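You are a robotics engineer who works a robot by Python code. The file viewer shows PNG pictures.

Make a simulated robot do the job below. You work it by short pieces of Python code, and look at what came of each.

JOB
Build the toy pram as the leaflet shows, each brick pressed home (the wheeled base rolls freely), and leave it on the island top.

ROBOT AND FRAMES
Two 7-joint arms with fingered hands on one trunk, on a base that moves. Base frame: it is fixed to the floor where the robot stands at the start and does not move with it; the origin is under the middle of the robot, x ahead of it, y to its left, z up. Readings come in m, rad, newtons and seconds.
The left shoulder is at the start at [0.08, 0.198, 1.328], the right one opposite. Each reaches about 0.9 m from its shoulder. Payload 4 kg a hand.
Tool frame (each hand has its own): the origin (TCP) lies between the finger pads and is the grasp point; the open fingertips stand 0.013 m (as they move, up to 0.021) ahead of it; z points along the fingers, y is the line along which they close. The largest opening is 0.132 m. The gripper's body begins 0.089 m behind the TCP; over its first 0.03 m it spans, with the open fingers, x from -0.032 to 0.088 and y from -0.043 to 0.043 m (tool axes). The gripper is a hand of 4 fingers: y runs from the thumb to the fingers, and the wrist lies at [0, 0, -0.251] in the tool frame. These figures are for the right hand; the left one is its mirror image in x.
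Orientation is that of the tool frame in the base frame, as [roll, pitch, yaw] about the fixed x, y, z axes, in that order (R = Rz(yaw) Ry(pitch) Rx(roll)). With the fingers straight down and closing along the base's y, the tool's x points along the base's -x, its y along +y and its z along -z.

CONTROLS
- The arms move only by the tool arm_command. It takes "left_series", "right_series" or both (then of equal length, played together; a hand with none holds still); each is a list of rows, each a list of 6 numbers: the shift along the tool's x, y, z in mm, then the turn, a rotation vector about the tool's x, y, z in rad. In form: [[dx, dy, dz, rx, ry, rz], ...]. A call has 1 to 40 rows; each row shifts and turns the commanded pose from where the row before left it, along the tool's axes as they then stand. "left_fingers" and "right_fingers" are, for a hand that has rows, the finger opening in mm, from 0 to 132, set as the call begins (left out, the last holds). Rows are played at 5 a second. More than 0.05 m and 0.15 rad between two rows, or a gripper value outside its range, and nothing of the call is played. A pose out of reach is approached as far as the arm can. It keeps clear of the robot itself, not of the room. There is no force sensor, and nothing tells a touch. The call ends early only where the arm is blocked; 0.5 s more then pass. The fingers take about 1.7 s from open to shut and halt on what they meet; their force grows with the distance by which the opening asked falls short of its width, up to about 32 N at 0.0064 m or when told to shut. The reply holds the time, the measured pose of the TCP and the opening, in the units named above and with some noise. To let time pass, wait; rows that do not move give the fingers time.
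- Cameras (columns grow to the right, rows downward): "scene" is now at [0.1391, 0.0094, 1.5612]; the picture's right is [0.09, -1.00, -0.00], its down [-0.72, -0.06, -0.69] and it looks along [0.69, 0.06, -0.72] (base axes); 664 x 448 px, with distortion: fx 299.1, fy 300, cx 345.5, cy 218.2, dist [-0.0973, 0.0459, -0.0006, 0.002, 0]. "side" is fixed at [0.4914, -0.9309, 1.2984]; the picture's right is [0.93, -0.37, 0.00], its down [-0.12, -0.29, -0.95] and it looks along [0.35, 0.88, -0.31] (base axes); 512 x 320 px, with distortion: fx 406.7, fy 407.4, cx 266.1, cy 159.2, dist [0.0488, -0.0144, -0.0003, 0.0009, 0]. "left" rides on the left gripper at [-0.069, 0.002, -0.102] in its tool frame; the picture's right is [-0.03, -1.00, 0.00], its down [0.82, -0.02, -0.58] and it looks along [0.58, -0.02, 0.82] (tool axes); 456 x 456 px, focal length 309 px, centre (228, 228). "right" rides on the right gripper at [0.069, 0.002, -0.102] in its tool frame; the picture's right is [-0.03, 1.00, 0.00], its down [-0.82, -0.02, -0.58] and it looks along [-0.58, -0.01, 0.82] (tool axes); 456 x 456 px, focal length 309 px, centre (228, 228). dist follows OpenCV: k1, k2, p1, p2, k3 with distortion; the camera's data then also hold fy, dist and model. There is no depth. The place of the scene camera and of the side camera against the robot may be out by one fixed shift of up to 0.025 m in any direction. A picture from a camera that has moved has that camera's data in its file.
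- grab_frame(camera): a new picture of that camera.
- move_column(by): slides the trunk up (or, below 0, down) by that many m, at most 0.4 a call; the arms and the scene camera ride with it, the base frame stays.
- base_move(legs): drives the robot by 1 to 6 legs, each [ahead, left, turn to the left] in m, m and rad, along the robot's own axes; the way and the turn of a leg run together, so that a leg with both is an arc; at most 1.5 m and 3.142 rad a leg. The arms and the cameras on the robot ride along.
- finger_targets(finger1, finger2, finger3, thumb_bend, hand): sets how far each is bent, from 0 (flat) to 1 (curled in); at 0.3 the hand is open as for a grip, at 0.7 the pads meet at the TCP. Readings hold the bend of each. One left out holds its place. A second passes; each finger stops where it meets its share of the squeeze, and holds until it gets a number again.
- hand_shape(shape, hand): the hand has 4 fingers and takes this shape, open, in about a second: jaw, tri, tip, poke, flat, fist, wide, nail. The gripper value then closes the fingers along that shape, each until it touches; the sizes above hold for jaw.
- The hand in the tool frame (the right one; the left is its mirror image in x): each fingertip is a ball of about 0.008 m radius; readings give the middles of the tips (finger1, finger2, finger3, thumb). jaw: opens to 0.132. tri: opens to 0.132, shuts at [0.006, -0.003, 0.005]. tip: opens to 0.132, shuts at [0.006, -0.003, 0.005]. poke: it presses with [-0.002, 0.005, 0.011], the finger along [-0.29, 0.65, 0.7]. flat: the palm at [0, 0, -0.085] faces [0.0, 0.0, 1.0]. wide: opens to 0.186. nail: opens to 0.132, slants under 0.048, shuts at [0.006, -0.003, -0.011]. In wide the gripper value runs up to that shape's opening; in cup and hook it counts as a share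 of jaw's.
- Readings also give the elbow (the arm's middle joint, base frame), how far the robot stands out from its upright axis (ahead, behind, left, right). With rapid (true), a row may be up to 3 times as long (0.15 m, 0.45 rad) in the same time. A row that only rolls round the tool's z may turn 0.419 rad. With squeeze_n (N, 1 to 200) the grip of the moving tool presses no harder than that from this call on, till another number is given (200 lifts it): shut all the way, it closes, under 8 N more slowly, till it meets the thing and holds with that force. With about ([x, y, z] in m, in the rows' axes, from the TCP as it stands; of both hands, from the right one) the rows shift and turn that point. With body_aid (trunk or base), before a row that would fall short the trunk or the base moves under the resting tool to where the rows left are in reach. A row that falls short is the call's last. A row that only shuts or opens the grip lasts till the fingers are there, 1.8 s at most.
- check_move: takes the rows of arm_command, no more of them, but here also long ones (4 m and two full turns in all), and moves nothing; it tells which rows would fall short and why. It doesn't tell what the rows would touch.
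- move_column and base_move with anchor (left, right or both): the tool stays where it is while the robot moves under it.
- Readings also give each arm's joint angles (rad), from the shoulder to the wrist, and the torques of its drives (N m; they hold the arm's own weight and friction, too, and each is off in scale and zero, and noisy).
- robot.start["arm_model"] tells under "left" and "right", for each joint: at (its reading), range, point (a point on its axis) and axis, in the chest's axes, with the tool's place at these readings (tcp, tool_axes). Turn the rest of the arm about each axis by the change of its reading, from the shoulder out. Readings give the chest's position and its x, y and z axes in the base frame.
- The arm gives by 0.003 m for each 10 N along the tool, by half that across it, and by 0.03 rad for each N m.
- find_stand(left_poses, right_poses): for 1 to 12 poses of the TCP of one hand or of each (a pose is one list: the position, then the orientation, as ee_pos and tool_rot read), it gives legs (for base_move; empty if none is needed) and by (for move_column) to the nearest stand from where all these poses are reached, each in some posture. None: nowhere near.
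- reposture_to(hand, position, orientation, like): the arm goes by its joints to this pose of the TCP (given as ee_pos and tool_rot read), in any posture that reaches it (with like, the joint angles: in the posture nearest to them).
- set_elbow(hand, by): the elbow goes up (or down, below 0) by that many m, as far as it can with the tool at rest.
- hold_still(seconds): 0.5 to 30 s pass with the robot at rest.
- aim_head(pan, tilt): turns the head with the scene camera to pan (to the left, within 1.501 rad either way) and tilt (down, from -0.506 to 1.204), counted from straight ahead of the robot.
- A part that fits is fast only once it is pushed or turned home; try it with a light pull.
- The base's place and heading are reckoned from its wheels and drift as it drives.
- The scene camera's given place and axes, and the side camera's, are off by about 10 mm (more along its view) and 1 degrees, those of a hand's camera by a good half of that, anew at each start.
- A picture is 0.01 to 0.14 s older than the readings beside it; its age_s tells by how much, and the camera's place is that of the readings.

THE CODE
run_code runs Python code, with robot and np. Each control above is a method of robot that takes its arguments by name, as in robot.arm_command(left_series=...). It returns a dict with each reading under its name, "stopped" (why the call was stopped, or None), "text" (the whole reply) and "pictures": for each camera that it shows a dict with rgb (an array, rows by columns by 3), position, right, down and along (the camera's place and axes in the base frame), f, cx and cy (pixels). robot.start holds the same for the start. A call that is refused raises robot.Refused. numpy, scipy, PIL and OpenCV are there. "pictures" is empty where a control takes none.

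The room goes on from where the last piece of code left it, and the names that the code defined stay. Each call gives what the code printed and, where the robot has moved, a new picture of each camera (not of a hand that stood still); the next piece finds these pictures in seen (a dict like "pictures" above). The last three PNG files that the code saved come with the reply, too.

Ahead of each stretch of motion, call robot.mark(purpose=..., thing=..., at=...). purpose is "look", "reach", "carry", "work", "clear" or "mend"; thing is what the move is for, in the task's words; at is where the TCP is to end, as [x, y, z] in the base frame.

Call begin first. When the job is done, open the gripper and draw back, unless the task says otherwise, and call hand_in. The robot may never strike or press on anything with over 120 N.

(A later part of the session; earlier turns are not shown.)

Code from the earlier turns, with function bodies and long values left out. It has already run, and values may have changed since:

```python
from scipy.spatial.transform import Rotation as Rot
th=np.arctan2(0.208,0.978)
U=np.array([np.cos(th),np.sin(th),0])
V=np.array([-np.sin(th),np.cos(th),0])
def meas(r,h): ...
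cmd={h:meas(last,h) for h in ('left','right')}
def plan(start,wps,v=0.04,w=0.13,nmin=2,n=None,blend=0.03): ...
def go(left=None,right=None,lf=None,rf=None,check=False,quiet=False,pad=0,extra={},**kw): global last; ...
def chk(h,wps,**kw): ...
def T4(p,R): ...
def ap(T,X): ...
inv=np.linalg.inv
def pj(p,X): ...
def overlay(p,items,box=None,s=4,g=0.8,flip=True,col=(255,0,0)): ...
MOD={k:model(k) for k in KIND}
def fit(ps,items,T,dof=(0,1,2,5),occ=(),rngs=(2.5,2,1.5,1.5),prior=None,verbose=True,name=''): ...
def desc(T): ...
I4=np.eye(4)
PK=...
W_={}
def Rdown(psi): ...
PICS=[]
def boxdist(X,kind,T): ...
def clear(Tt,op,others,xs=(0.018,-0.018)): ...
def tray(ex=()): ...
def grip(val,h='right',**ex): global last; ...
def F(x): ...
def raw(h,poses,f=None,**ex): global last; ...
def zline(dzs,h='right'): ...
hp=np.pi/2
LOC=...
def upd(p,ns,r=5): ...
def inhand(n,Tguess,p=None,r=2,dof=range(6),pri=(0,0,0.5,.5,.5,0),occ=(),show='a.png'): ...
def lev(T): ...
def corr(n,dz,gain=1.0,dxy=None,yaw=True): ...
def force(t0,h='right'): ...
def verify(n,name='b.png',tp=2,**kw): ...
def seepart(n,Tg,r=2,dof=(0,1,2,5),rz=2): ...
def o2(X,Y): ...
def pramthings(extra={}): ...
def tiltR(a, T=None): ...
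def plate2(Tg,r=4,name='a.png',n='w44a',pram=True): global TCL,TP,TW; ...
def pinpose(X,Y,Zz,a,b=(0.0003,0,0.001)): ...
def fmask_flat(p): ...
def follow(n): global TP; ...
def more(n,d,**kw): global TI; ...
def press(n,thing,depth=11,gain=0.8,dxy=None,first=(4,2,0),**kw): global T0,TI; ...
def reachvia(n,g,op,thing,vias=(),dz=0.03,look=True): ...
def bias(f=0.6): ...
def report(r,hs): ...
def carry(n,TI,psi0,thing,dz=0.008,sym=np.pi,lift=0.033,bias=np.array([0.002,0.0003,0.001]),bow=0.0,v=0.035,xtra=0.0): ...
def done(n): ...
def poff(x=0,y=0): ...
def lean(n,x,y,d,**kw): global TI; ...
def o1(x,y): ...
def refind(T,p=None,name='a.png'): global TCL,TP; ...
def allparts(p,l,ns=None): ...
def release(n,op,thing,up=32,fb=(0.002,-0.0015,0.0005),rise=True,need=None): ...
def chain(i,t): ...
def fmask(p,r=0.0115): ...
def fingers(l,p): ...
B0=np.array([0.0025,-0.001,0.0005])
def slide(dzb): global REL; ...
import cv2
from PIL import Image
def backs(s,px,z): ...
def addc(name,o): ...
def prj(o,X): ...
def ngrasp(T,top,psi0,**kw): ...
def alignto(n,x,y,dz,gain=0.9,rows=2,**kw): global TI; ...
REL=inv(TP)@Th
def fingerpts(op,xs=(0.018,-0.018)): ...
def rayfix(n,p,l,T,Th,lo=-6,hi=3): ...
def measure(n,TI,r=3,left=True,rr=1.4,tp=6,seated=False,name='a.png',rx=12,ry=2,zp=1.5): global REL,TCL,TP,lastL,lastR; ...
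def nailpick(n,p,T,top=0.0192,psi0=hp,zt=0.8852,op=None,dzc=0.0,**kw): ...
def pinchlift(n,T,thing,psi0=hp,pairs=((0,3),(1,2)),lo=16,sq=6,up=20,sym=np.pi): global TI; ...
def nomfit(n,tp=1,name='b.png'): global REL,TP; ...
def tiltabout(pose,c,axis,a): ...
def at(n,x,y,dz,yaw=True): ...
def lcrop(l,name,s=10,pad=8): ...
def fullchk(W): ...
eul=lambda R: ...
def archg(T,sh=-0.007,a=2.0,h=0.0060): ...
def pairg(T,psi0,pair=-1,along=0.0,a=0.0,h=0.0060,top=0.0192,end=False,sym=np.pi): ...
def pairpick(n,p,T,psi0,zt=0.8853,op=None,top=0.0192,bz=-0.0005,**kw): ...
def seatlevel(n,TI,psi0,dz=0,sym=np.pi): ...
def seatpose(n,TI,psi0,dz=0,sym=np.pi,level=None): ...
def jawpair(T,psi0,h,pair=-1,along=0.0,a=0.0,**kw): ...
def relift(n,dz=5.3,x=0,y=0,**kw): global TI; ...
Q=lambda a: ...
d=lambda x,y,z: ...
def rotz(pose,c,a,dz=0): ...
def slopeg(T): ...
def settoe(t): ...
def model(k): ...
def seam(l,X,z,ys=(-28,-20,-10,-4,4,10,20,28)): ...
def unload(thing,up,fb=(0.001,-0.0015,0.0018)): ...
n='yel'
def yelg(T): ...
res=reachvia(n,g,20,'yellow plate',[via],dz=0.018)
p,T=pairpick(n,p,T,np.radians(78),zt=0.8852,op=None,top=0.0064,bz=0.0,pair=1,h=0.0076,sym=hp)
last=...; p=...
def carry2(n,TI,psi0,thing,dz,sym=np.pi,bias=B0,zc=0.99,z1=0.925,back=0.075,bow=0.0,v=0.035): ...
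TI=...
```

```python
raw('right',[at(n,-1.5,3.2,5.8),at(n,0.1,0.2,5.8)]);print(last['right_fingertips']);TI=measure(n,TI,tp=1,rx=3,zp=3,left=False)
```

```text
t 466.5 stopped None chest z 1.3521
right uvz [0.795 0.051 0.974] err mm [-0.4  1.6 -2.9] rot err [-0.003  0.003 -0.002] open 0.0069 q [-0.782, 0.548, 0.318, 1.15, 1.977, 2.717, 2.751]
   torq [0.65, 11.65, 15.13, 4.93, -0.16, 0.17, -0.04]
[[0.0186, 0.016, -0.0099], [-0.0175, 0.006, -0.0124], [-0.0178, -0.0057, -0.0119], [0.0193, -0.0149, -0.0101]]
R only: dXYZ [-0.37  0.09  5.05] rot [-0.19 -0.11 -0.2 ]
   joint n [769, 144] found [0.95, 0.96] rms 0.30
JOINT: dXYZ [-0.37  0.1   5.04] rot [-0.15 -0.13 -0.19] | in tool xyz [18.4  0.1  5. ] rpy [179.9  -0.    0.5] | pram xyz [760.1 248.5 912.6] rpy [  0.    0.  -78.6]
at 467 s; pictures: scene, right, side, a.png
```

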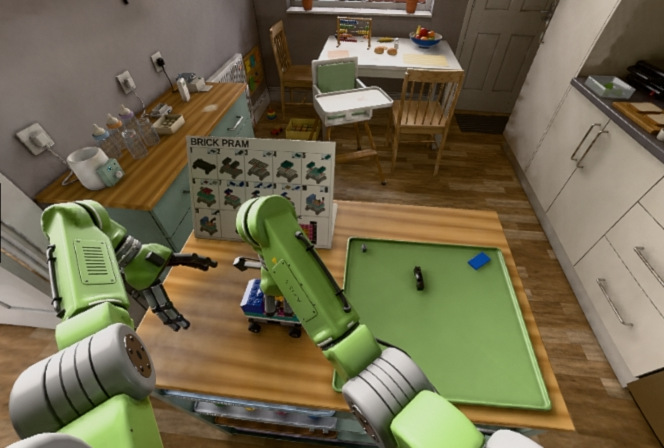

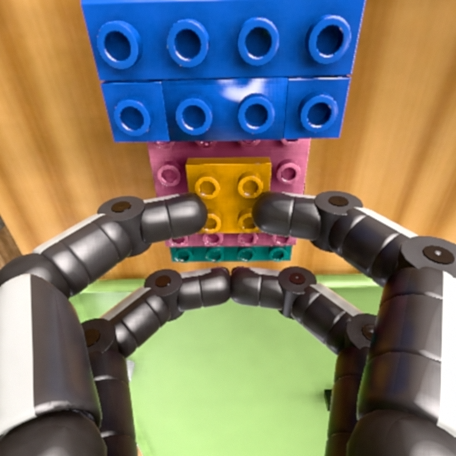

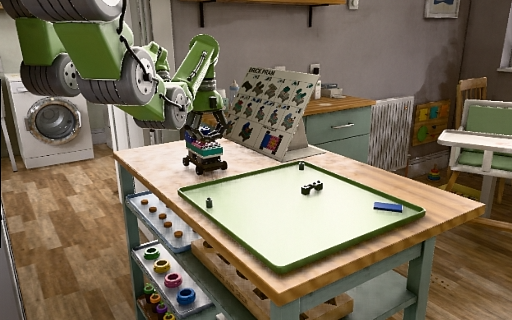

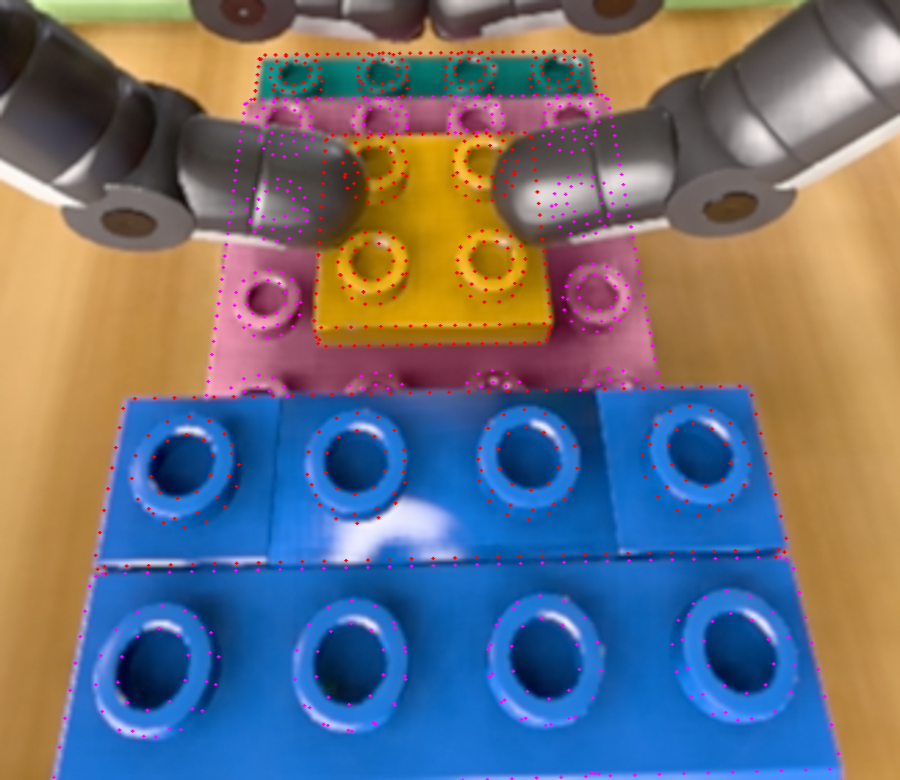

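```python
robot.mark(purpose='work',thing='yellow plate',at=F(corr(n,0)[0]));T0=list(last['right_joint torques'])
raw('right',[at(n,0.15,0,d) for d in (4,2,0,-2.5)]);print('F',force(T0),last['right_fingertips']);TI=measure(n,TI,rx=3,tp=1,zp=0.5,left=False,rr=2.1)
```

```text
t 467.7 stopped None chest z 1.3522
right uvz [0.794 0.051 0.97 ] err mm [-1.4  1.9  1.2] rot err [ 0.001  0.002 -0.004] open 0.0076 q [-0.78, 0.55, 0.3, 1.164, 1.998, 2.695, 2.77]
   torq [1.2, 8.36, 11.11, 3.69, -0.29, 0.11, -0.05]
F 6.916175126887016 [[0.0186, 0.016, -0.0099], [-0.0175, 0.006, -0.0124], [-0.0178, -0.0057, -0.0119], [0.0189, -0.0153, -0.0111]]
R only: dXYZ [-0.4  -0.05  3.52] rot [ 0.03  0.4  -0.31]
   joint n [762, 148] found [0.95, 0.96] rms 0.29
JOINT: dXYZ [-0.43 -0.04  3.5 ] rot [ 0.09  0.49 -0.29] | in tool xyz [18.5  0.1  4. ] rpy [179.8   0.4   0.6] | pram xyz [759.3 248.4 911.7] rpy [  0.    0.  -78.6]
at 468 s; pictures: scene, side, a.png
```

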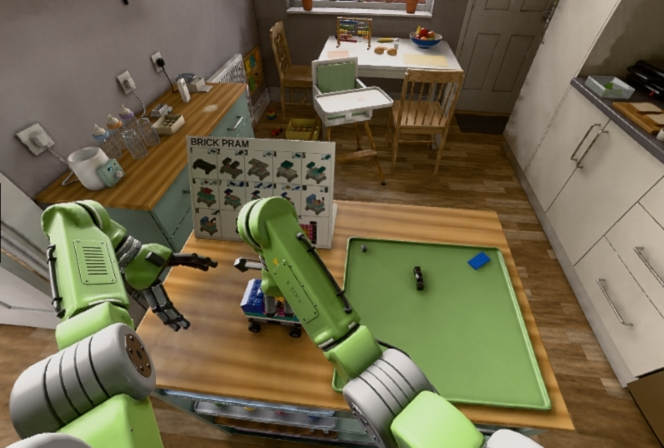

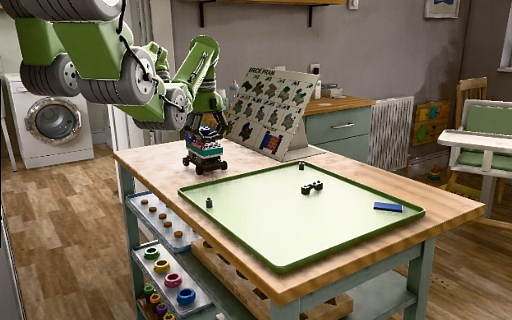

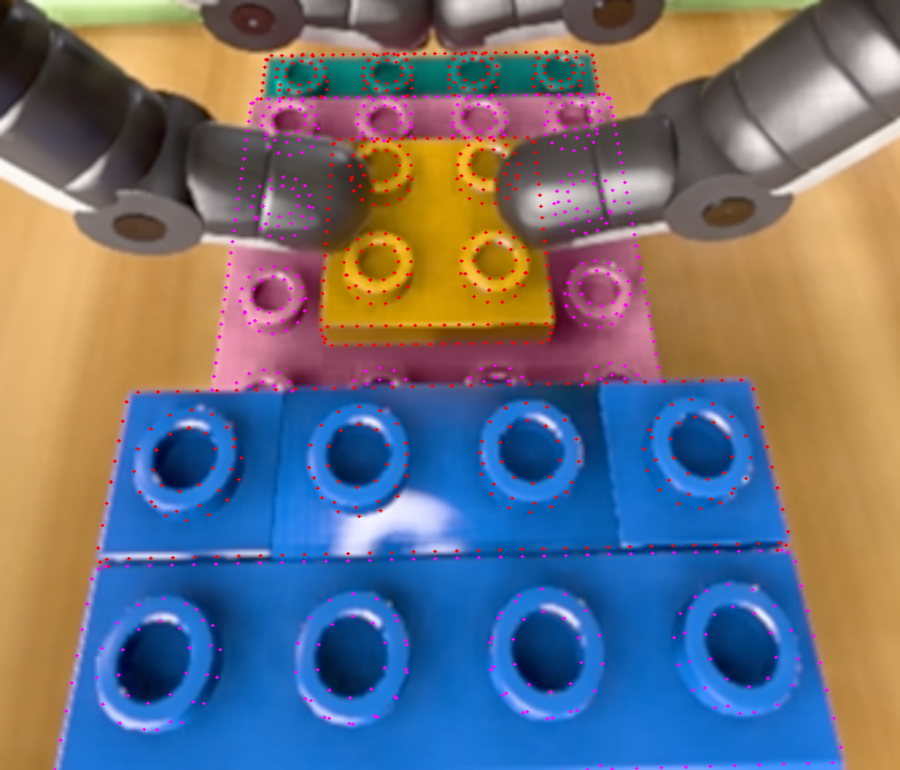

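```python
more(n,7,tp=1,zp=0.5,left=False)
```

```text
t 468.6 stopped None chest z 1.352
right uvz [0.795 0.052 0.966] err mm [-0.6  2.8  4. ] rot err [ 0.007 -0.    -0.005] open 0.0086 q [-0.78, 0.557, 0.272, 1.176, 2.032, 2.658, 2.803]
   torq [1.37, 6.83, 8.06, 2.45, -0.39, -0.04, -0.03]
F 11.373905163234221 [[0.0186, 0.0165, -0.0103], [-0.0175, 0.006, -0.0124], [-0.0178, -0.0057, -0.0119], [0.0189, -0.0153, -0.0111]]
R only: dXYZ [-0.56  0.02  0.56] rot [ 0.22  0.67 -0.13]
   joint n [719, 152] found [0.95, 0.95] rms 0.32
JOINT: dXYZ [-0.54  0.03  0.52] rot [ 0.18  0.61 -0.14] | in tool xyz [18.5  0.3  2.5] rpy [179.9   0.2   0.5] | pram xyz [760.3 249.2 912.1] rpy [  0.    0.  -78.7]
at 469 s; pictures: scene, right, side, b.png
```

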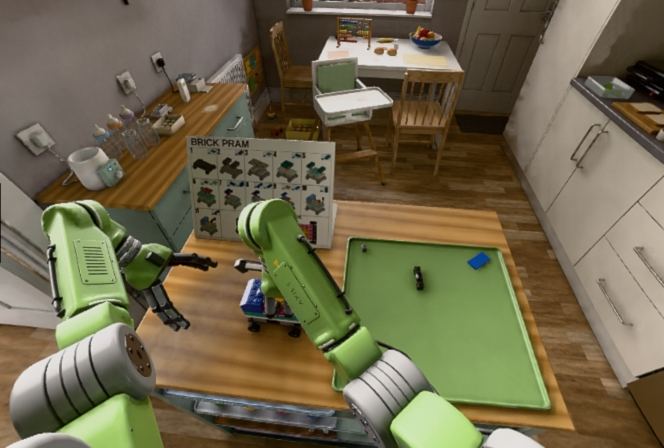

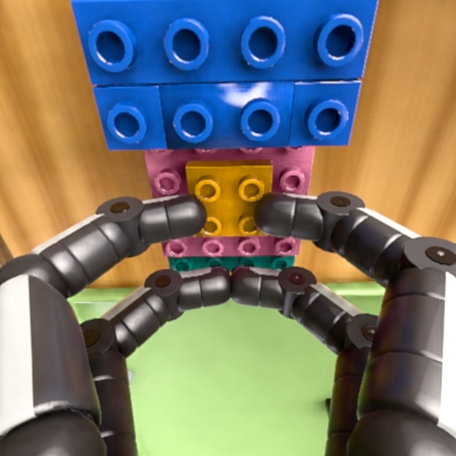

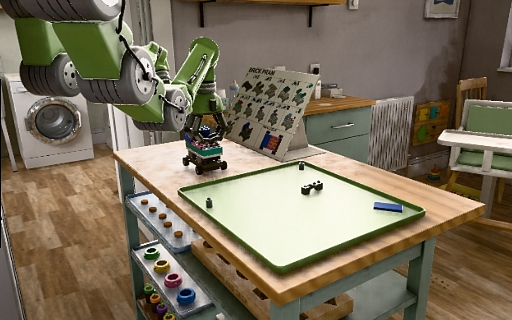

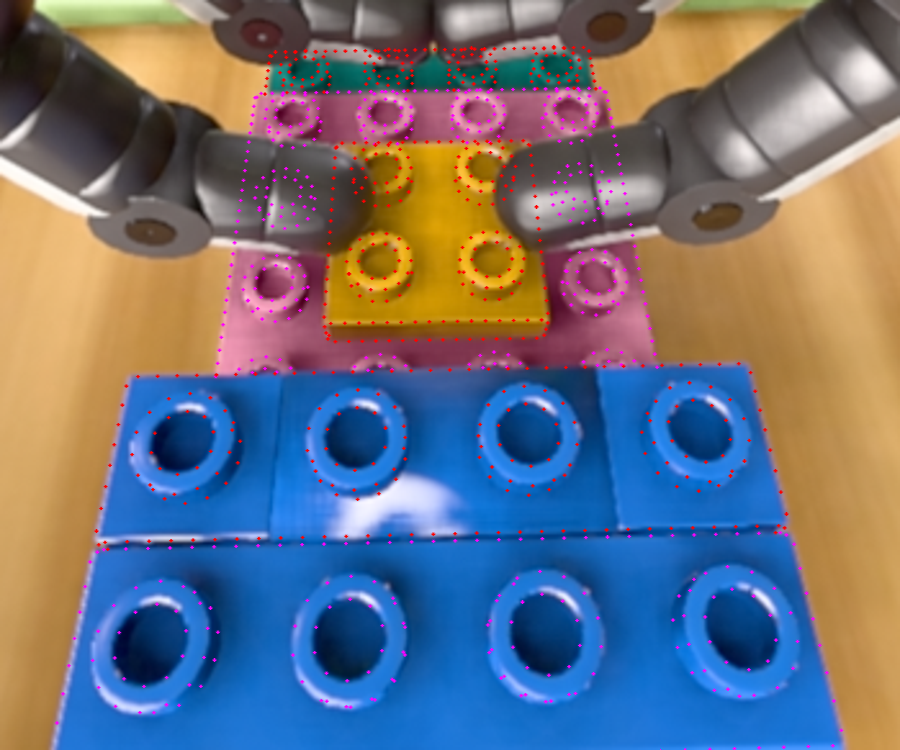

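```python
more(n,4,tp=1,zp=0.5,left=False)
E=(REL[:3,3]-LOC[n][:3,3])*1000
if E[2]<0.9:
    unload('yellow plate',30,fb=(0.0005,-0.002,0.003))
    raw('right',zline([0.5,1.2,2]),f=30);tp_=np.array(last['right_fingertips'])*1000;print(tp_[:,1])
    if np.abs(tp_[:,1]).min()>20:
        p0,R0=cmd['right'];raw('right',plan(cmd['right'],[(p0+[0,0,0.022],R0)],v=0.014));verify(n,rx=5,tp=1,left=False,zp=0.3,name='a.png');nomfit(n)
```

```text
t 469.4 stopped None chest z 1.351
right uvz [0.795 0.053 0.965] err mm [-1.3  4.5  7. ] rot err [ 0.012 -0.001 -0.002] open 0.0094 q [-0.78, 0.565, 0.258, 1.18, 2.051, 2.641, 2.819]
   torq [1.03, 5.15, 5.19, 1.5, -0.64, -0.29, -0.12]
F 15.646150792704898 [[0.018, 0.017, -0.0127], [-0.0175, 0.006, -0.0124], [-0.0178, -0.0057, -0.0119], [0.019, -0.0162, -0.0122]]
R only: dXYZ [-0.54  0.06  0.56] rot [ 0.35  0.79 -0.12]
   joint n [708, 157] found [0.96, 0.97] rms 0.31
JOINT: dXYZ [-0.53  0.08  0.49] rot [ 0.39  0.76 -0.1 ] | in tool xyz [18.5  0.2  1.9] rpy [179.8   0.1   0.5] | pram xyz [759.3 250.9 911.8] rpy [  0.    0.  -78.5]
t 470.2 stopped None chest z 1.352
right uvz [0.795 0.054 0.967] err mm [-0.2  2.9 -1.4] rot err [-0.002  0.004 -0.003] open 0.0075 q [-0.785, 0.564, 0.276, 1.164, 2.019, 2.672, 2.794]
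   torq [0.2, 10.13, 14.39, 4.45, -0.3, 0.27, -0.1]
t 472.1 stopped None chest z 1.3522
right uvz [0.794 0.052 0.968] err mm [-0.6  0.9 -2.1] rot err [-0.003  0.002 -0.006] open 0.0302 q [-0.785, 0.562, 0.283, 1.159, 2.007, 2.683, 2.784]
   torq [0.74, 11.89, 15.51, 4.98, -0.3, 0.36, -0.11]
[ 22.7  22.8 -23.8 -22.2]
t 473.2 stopped None chest z 1.3522
right uvz [0.794 0.052 0.989] err mm [-0.7  0.2 -3.2] rot err [-0.004  0.004 -0.006] open 0.0301 q [-0.785, 0.539, 0.391, 1.112, 1.902, 2.801, 2.679]
   torq [0.47, 11.85, 15.18, 4.76, -0.28, 0.3, -0.11]
R only: dXYZ [-0.43 -0.    0.57] rot [ 0.08  0.4  -0.25]
   joint n [842, 217] found [0.97, 0.99] rms 0.28
JOINT: dXYZ [-0.44  0.    0.51] rot [ 0.14  0.48 -0.24] | in tool xyz [18.4  0.8 26.2] rpy [179.6   0.7   0.5] | pram xyz [759.8 249.2 911.1] rpy [  0.    0.  -78.7]
   joint n [842, 217] found [0.97, 0.99] rms 0.28
from nominal: dXYZ [-0.37 -0.01  0.43] rot [ 0.07  0.24 -0.25]
at 473 s; pictures: scene, right, side, a.png, b.png
```

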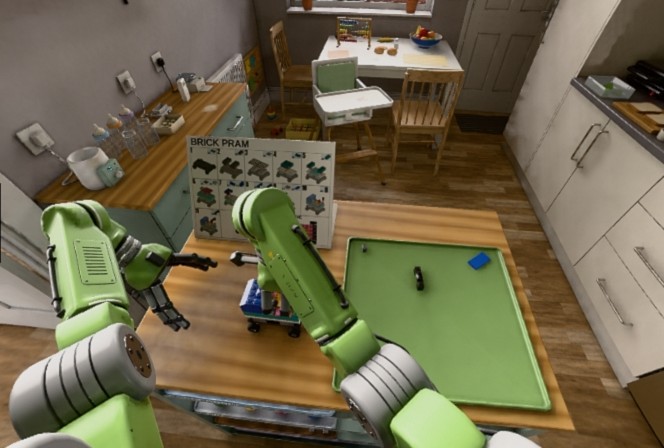

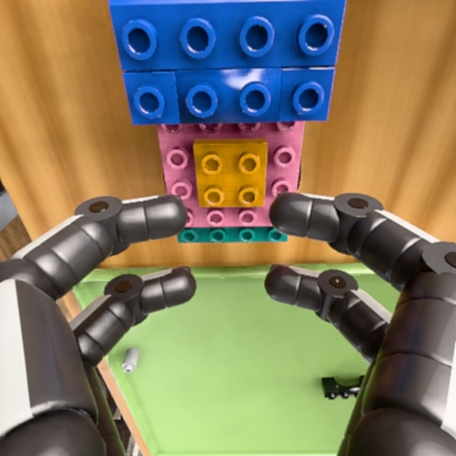

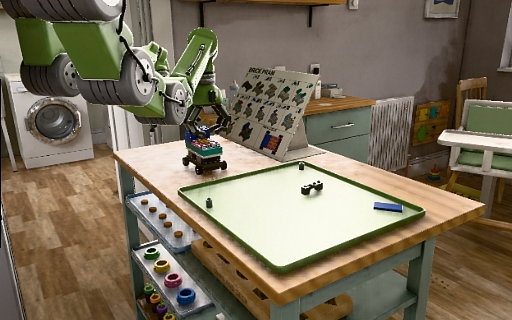

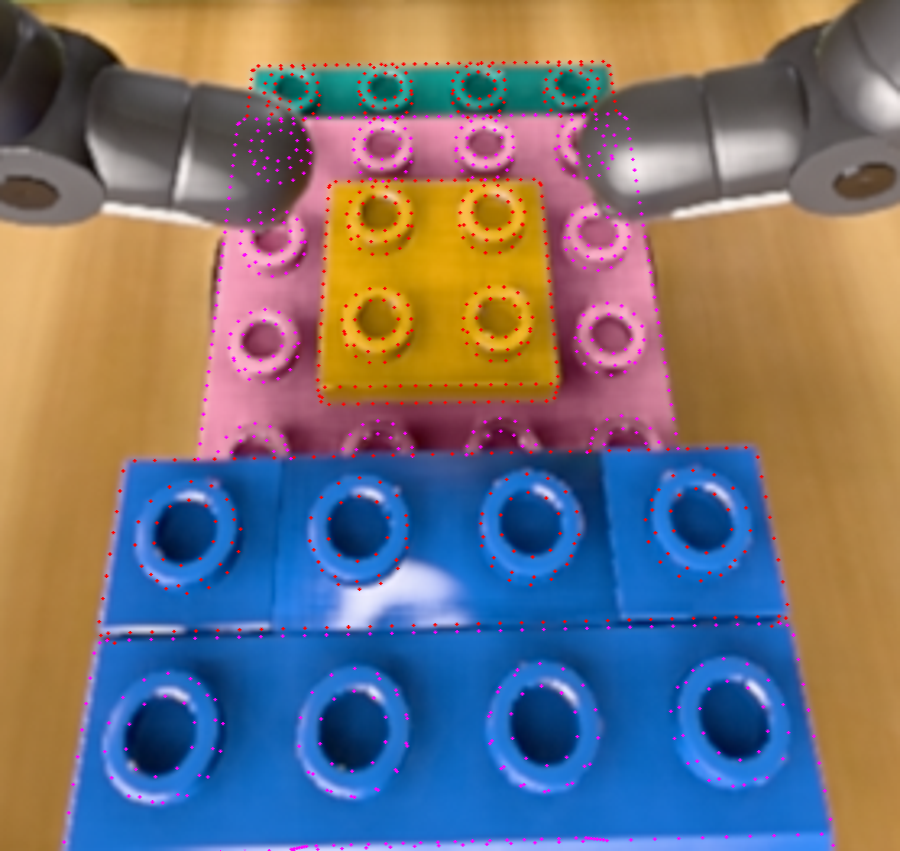

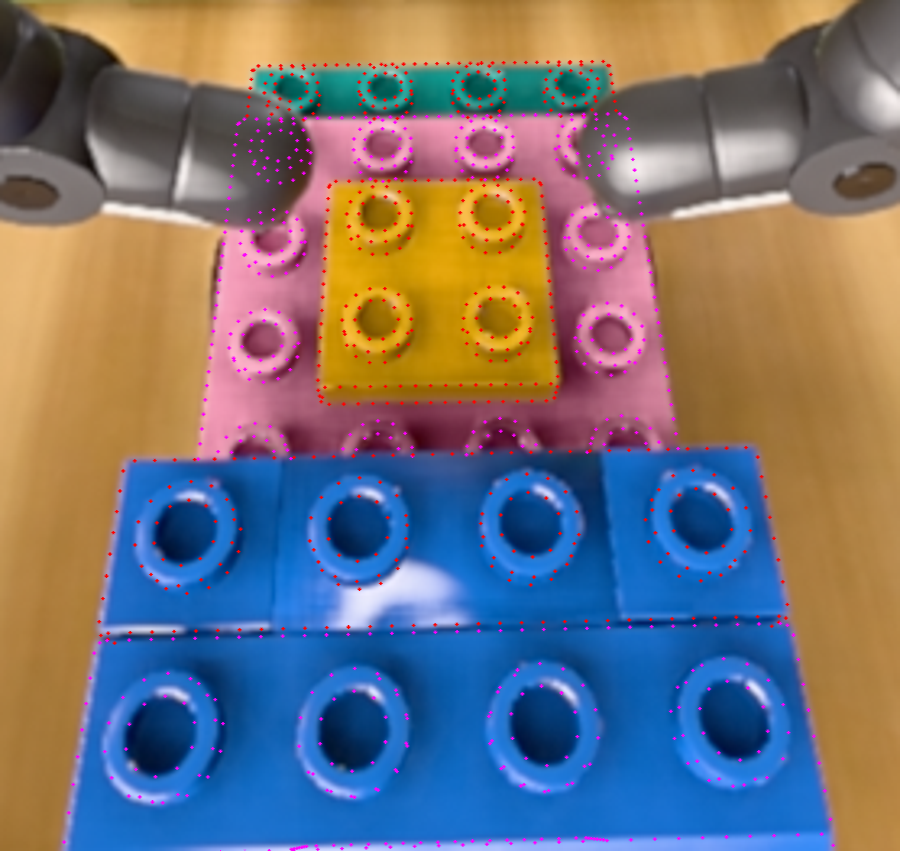

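```python
done('yel');n='tile'
def tileg(T,h=0.009): return pairg(T,np.radians(-52),pair=0,h=h-0.0064,top=0.0064)
g=tileg(W_[n]);print(g[0],desc(inv(T4(*g))@W_[n]))
via=(0.84*U-0.06*V+np.array([0,0,0.985]),Rdown(np.radians(-80)))
res=reachvia(n,g,38,'blue tile',[via],dz=0.022)
print(fullchk([(g[0]-[0,0,0.005],g[1])])[:200])
```

```text
built ['base', 'greyA', 'greyB', 'w44a', 'w44b', 'tealD', 'tealB', 'tealA', 'tealC', 'pink', 'w22', 'b13a', 'b13b', 'b12', 'barch', 'slope', 'yel']
[ 1.08  -0.22   0.883] xyz [ 0.  0. -2.] rpy [180.   0.   0.]
(16, 'every row is in reach')
path clear (18.6, 'tile')
t 477.3 stopped None chest z 1.3529
right uvz [ 1.012 -0.441  0.904] err mm [ 1.7 -0.3 -1.2] rot err [-0.001  0.002 -0.003] open 0.0368 q [0.188, 1.025, -0.023, 0.529, 2.557, 1.852, 1.688]
tile xyz [1081.2 -221.3  885.5] rpy [  0.    0.  140.5] n 127 rms 0.27 found 1.00
 was xyz [1080.3 -220.3  884.9] rpy [  0.    0.  140.4]
every row is in reach
right fingertips at the last pose, as now bent (base frame): [[1.083, -0.187, 0.89], [1.111, -0.21, 0.89], [1.076, -0.252, 0.89], [1.048, -0.228, 0.89]]
at 477 s; pictures: scene, right, side, a.png
```

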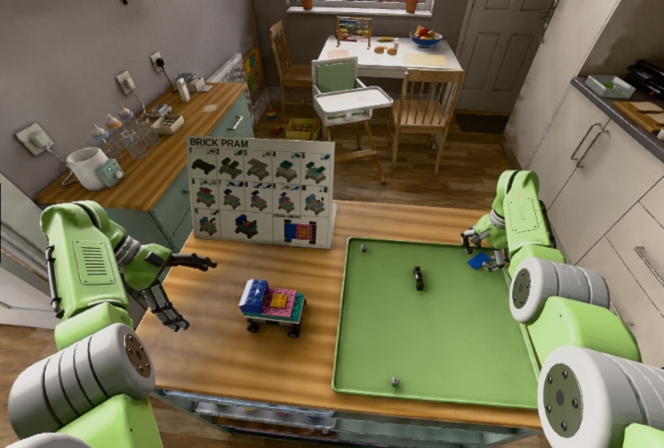

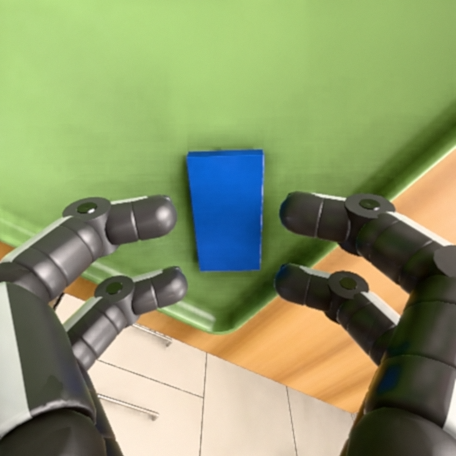

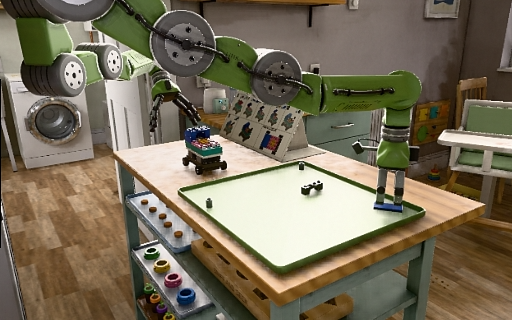

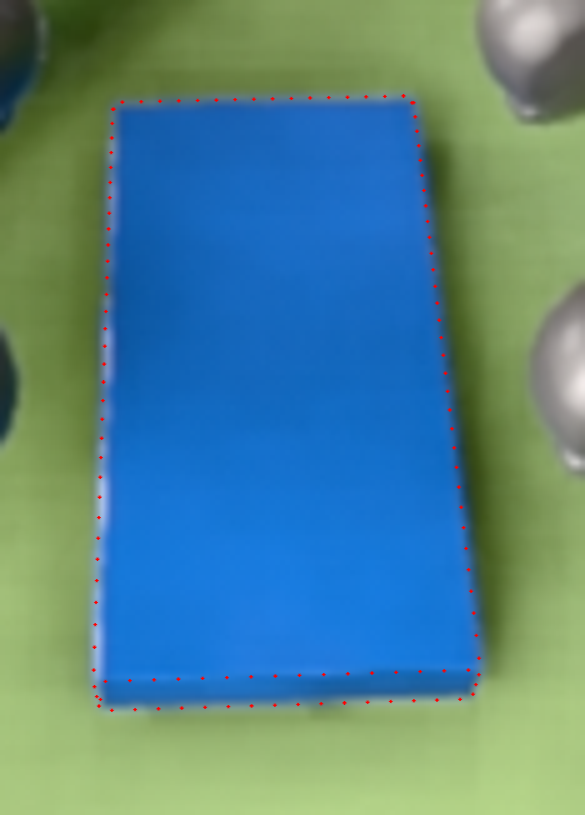

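```python
p,T=res
def backp(p,px,z):
    d=p['_R']@np.array([(px[0]-227.5)/p['f'],(px[1]-227.5)/p['f'],1]);o=np.array(p['position']);P=o+d*(z-o[2])/d[2];return np.round([P@U,P@V],4)
im=np.clip(p['rgb'],0,255).astype(np.uint8).copy();big=cv2.resize(im,(1368,1368),interpolation=cv2.INTER_CUBIC)
for u_,z_,col in ((1.058,0.8853,(255,0,0)),(1.062,0.8955,(0,0,255)),(1.066,0.8955,(255,0,255))):
    q=pj(p,np.array([u_*U+v_*V+[0,0,z_] for v_ in np.arange(-0.5,-0.3,0.005)]))
    for a,b in q: cv2.circle(big,(int((a+.5)*3),int((b+.5)*3)),2,col,-1)
Image.fromarray(big[300:1100,500:]).save('a.png')
T1=T.copy();T1[2,3]=0.8853;T1=fit(p,[('tile',I4)],T1,dof=(0,1,5),name=n)
for al,op in ((0,0.038),(-0.006,0.038),(-0.006,0.034),(-0.008,0.034)):
    g=pairg(T1,np.radians(-52),pair=0,along=al,h=0.009-0.0064,top=0.0064);P_,Rr=fingerpts(op);X_=ap(T4(*g),P_)
    d=np.hypot(np.maximum(1.062-X_@U,0),np.maximum(X_[:,2]-0.8955,0))-Rr;print(al,op,g[0]@U,np.round(d.min()*1000,1),np.round(X_[d.argmin()]@U,4))
```

```text
tile xyz [1081.3 -221.3  885.3] rpy [  0.    0.  140.5] n 121 rms 0.28 found 1.00
0 0.038 1.0115530702975508 -2.5 1.0603
-0.006 0.038 1.0078151668146331 -0.8 1.0566
-0.006 0.034 1.0078151668146331 0.3 1.055
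-0.008 0.034 1.0065691989869936 1.2 1.0538
at 477 s; pictures: a.png
```

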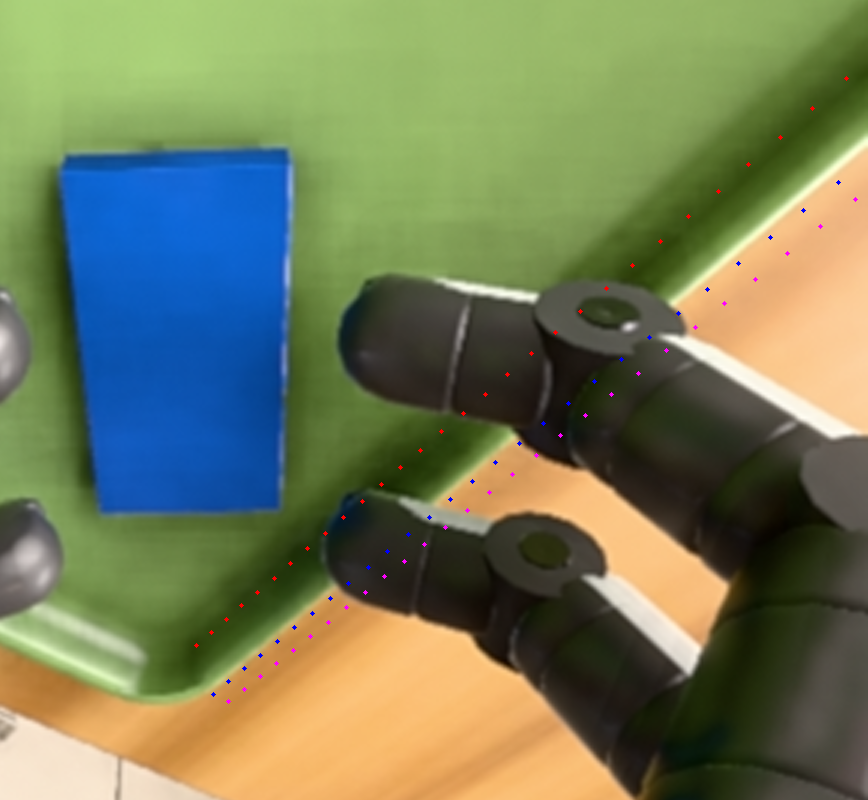

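```python
W_[n]=T1
g=pairg(T1,np.radians(-52),pair=-1,along=-0.015,h=0.0102-0.0064,top=0.0064);b=bias(0.5);b[2]=0.0003;g=(g[0]+b,g[1]);print(g[0]@U,g[0]@V,g[0][2],chk('right',[g]))
kn=ap(T4(*g),np.array([[x,s*(0.018+0.008+0.0246+0.008),-0.015] for x in(-0.028,0.028) for s in (1,-1)]));print('knuckle corners u',kn@U)
robot.mark(purpose='reach',thing='blue tile',at=F(g[0]))
go(right=[(g[0]+[0,0,0.012],g[1]),g],v=0.018,blend=0.008)
p,T,Ti=seepart(n,T1,r=2);Xt=ap(p['tool'],np.array(last['right_fingertips']));print((Xt[:,2]-0.8853)*1000);overlay(p,[(PK[n],T)],s=4).save('a.png')
```

```text
0.9902113494315542 -0.415278112052309 0.8847999999999999 (3, 'every row is in reach')
knuckle corners u [1.053 0.962 1.019 0.927]
t 478.7 stopped None chest z 1.3529
right uvz [ 0.991 -0.412  0.885] err mm [ 0.4  3.2 -0.2] rot err [-0.     0.    -0.001] open 0.0368 q [0.15, 0.81, 0.091, 0.714, 2.498, 1.967, 1.66]
tile xyz [1080.9 -219.3  885.4] rpy [  0.    0.  140.4] n 122 rms 0.26 found 1.00
  in tool xyz [-33.9  -0.9  -0.8] rpy [180.    0.    0.1] 0.0368
[10.489 10.489 11.511 10.111]
at 479 s; pictures: scene, right, side, a.png
```

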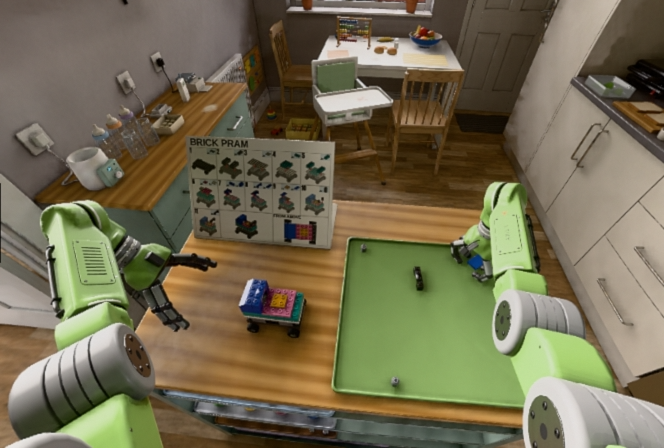

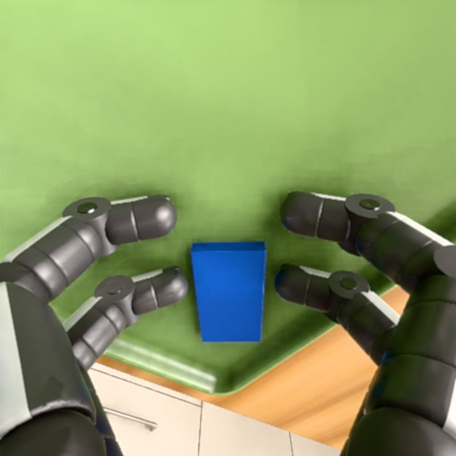

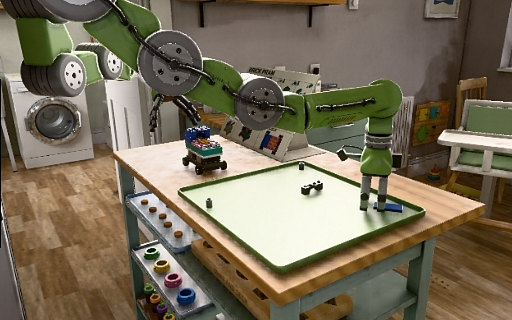

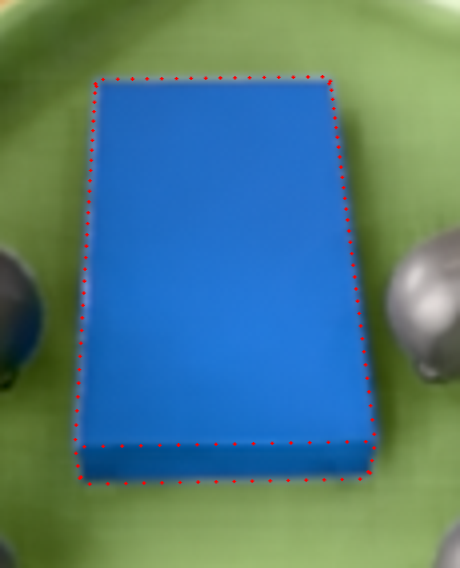

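```python
grip(0,squeeze_n=5);tp_=np.array(last['right_fingertips'])*1000
if tp_[1,1]-tp_[2,1]>38:
    p0,R0=cmd['right'];W=[(p0-U*0.032+V*0.008+[0,0,0.0005],R0)]
    robot.mark(purpose='work',thing='blue tile',at=F(W[0][0]));go(right=W,v=0.012);print(last['right_fingertips'])
p,TI=inhand(n,T4(*meas(last,'right'))@Ti,r=3,pri=(0,0,.5,.5,.5,0));T=p['tool']@TI;print(T[:3,3]@U,T[:3,3]@V)
```

```text
t 483.8 stopped None chest z 1.3518
right uvz [ 0.99  -0.413  0.884] err mm [-0.1  1.9 -0.4] rot err [-0.002 -0.001 -0.001] open 0.0101 q [0.15, 0.808, 0.093, 0.716, 2.496, 1.969, 1.66]
[[0.0176, 0.0038, -0.0108], [-0.0172, 0.0217, -0.0114], [-0.0179, -0.0216, -0.0113], [0.0196, -0.0077, -0.012]] [0.76, 0.68, 0.68, 0.61]
t 485.4 stopped None chest z 1.3518
right uvz [ 0.957 -0.405  0.885] err mm [-1.7  1.5  0.2] rot err [-0.     0.    -0.001] open 0.0101 q [0.147, 0.59, 0.232, 0.911, 2.398, 2.147, 1.562]
[[0.0176, 0.0038, -0.0108], [-0.0172, 0.0217, -0.0114], [-0.0179, -0.0216, -0.0113], [0.0196, -0.0077, -0.012]]
held tile xyz [1045.7 -218.8  885.4] rpy [ -0.2  -0.6 140.5] n 90 rms 0.23 found 1.00
  in tool xyz [-33.1  -0.3   0.1] rpy [179.8   0.6   0. ]
0.9772809184986163 -0.4315682174880854
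at 487 s; pictures: scene, right, side, a.png
```

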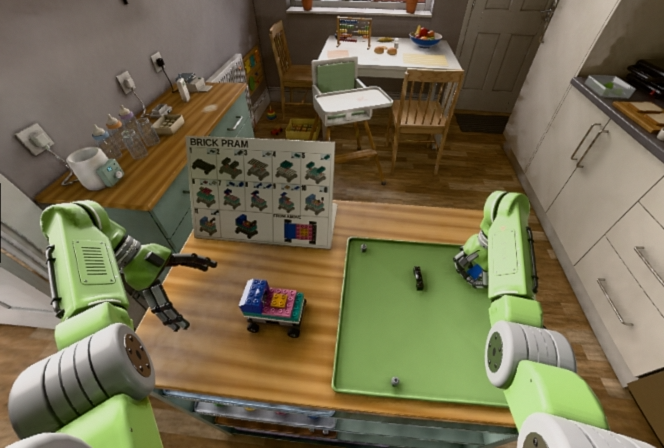

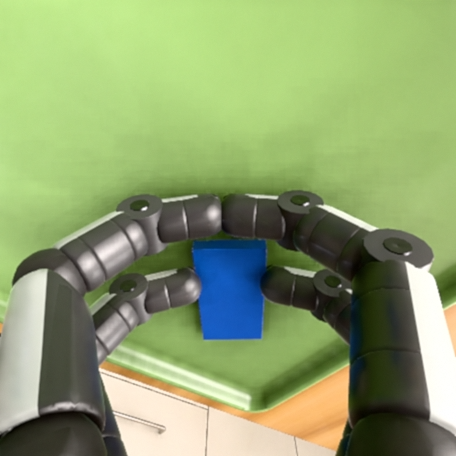

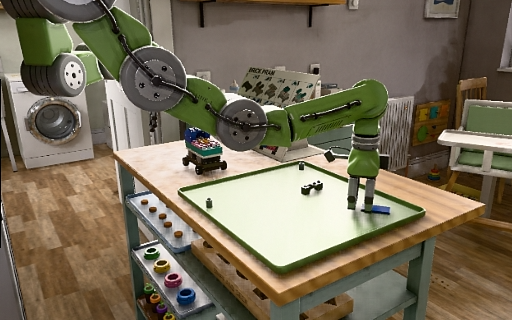

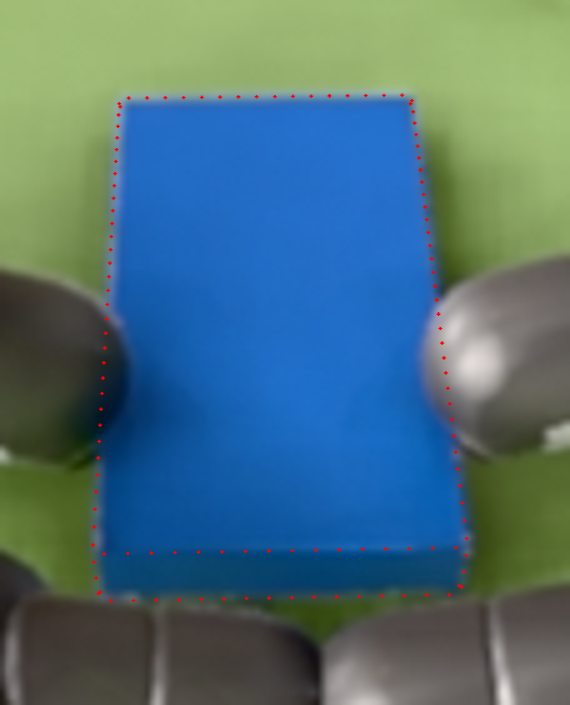

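```python
raw('right',zline([0.3]),f=37);print(last['right_fingertips'])
p,T,Ti=seepart(n,lev(T),r=2);T[2,3]=0.8853;T=fit(p,[('tile',I4)],T,dof=(0,1,5),name=n);W_[n]=T
g=pairg(T,np.radians(-52),pair=0,h=0.0080-0.0064,top=0.0064);b=bias(0.6);b[2]=0;g=(g[0]+b,g[1])
robot.mark(purpose='reach',thing='blue tile',at=F(g[0]));T0=list(last['right_joint torques'])
go(right=[(g[0]+[0,0,0.003],g[1]),g],v=0.016,blend=0.004)
p,T,Ti=seepart(n,T,r=2);Xt=ap(p['tool'],np.array(last['right_fingertips']));print((Xt[:,2]-0.8853)*1000,force(T0),last['right_fingertips']);overlay(p,[(PK[n],T)],s=4).save('a.png')
```

```text
t 489.7 stopped None chest z 1.3518
right uvz [ 0.957 -0.406  0.885] err mm [-1.8  1.3 -0.3] rot err [-0.     0.    -0.001] open 0.0361 q [0.147, 0.59, 0.232, 0.911, 2.396, 2.147, 1.564]
   torq [0.73, 11.77, 15.64, 5.26, -0.24, 0.23, -0.09]
[[0.0175, 0.0264, -0.01], [-0.0184, 0.0273, -0.0102], [-0.0183, -0.0264, -0.0114], [0.0186, -0.0261, -0.0097]]
tile xyz [1046.1 -219.6  884.4] rpy [  0.    0.  140.6] n 122 rms 0.30 found 1.00
  in tool xyz [-33.9  -0.4   0.9] rpy [180.   -0.   -0.1] 0.0361
tile xyz [1045.6 -219.1  885.3] rpy [  0.    0.  140.7] n 122 rms 0.44 found 1.00
t 490.9 stopped None chest z 1.3443
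right uvz [ 0.979 -0.432  0.883] err mm [0.6 0.5 0.3] rot err [ 0.001  0.002 -0.003] open 0.0361 q [0.187, 0.742, 0.134, 0.794, 2.452, 2.053, 1.578]
tile xyz [1048.3 -219.7  884.7] rpy [  0.    0.  140.8] n 121 rms 0.28 found 1.00
  in tool xyz [-1.   0.3 -2.1] rpy [180.   -0.1  -0.3] 0.0361
[8.126 8.554 8.974 8.249] -0.3475510483221631 [[0.0182, 0.0257, -0.0108], [-0.0175, 0.026, -0.0113], [-0.0183, -0.0265, -0.0117], [0.0193, -0.0261, -0.0109]]
at 491 s; pictures: scene, right, side, a.png
```

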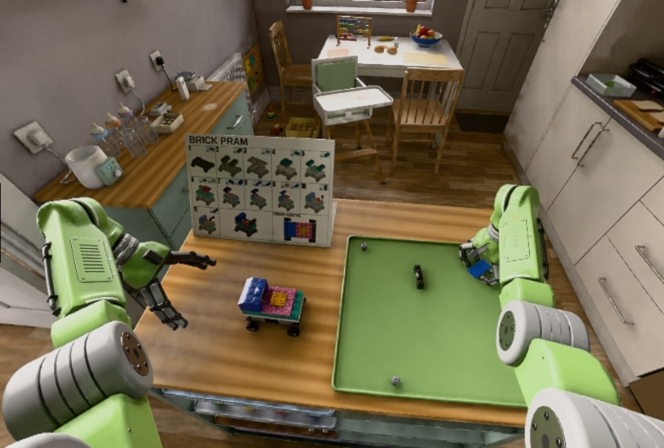

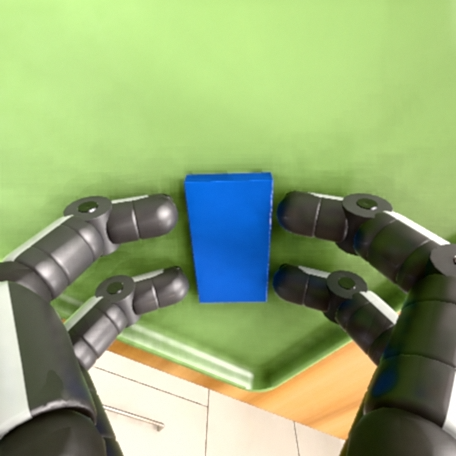

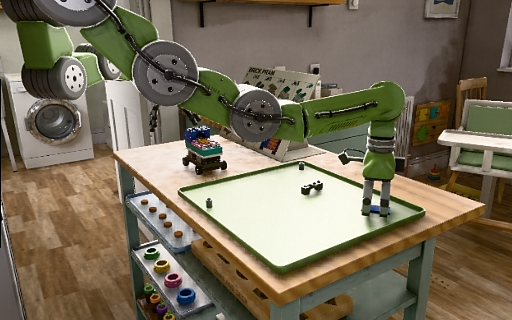

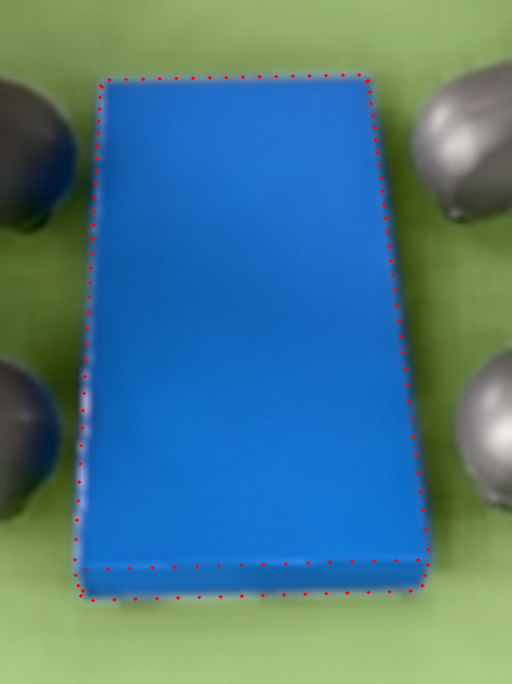

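```python
if pinchlift(n,T,'blue tile',psi0=0,lo=38,sq=5,up=10):
    pa=PICS[-1];last=robot.hold_still(seconds=2);print(last['right_fingertips'])
    p,TI=inhand(n,T4(*meas(last,'right'))@TI,pri=(0,0,.3,.3,.3,0))
    ims=[np.clip((q['rgb'][160:310,160:300]/255)**0.8*255,0,255).astype(np.uint8) for q in (PICS[-3],pa,p)]
    Image.fromarray(np.hstack(ims)).resize((1680,600),Image.BICUBIC).save('b.png')
```

```text
t 491.8 stopped None chest z 1.3443
right uvz [ 0.976 -0.433  0.883] err mm [-1.8 -0.1  0.5] rot err [-0.     0.    -0.003] open 0.0284 q [0.185, 0.744, 0.134, 0.794, 2.454, 2.049, 1.581]
[[0.0185, 0.0209, -0.0109], [-0.0173, 0.0215, -0.011], [-0.0183, -0.022, -0.0112], [0.0192, -0.0225, -0.0105]] [0.68, 0.68, 0.67, 0.5]
held tile xyz [1044.7 -221.1  884.9] rpy [  0.   -0.2 141.3] n 93 rms 0.28 found 1.00
  in tool xyz [-0.6 -1.  -2.1] rpy [-180.     0.2   -0.8]
t 492.8 stopped None chest z 1.3443
right uvz [ 0.977 -0.432  0.892] err mm [-1.7  0.7 -0.5] rot err [ 0.001 -0.001 -0.003] open 0.0274 q [0.183, 0.73, 0.159, 0.812, 2.429, 2.093, 1.557]
   torq [0.56, 13.19, 15.32, 5.06, -0.29, 0.16, -0.03]
[[0.0184, 0.0205, -0.012], [-0.0181, 0.0197, -0.0123], [-0.0183, -0.0213, -0.0104], [0.0188, -0.0222, -0.0125]]
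held tile xyz [1044.7 -220.4  892.4] rpy [ -0.3  -0.5 141.6] n 88 rms 0.30 found 0.98
  in tool xyz [-0.5 -1.1 -0.6] rpy [179.8   0.5  -1.1]
[[0.0184, 0.0205, -0.012], [-0.0181, 0.0197, -0.0123], [-0.0183, -0.0213, -0.0104], [0.0188, -0.0222, -0.0125]]
held tile xyz [1044.7 -220.5  892.1] rpy [ -0.2  -0.5 141.6] n 88 rms 0.29 found 0.98
  in tool xyz [-0.5 -1.1 -0.6] rpy [179.8   0.5  -1.1]
at 495 s; pictures: scene, right, side, a.png, b.png
```

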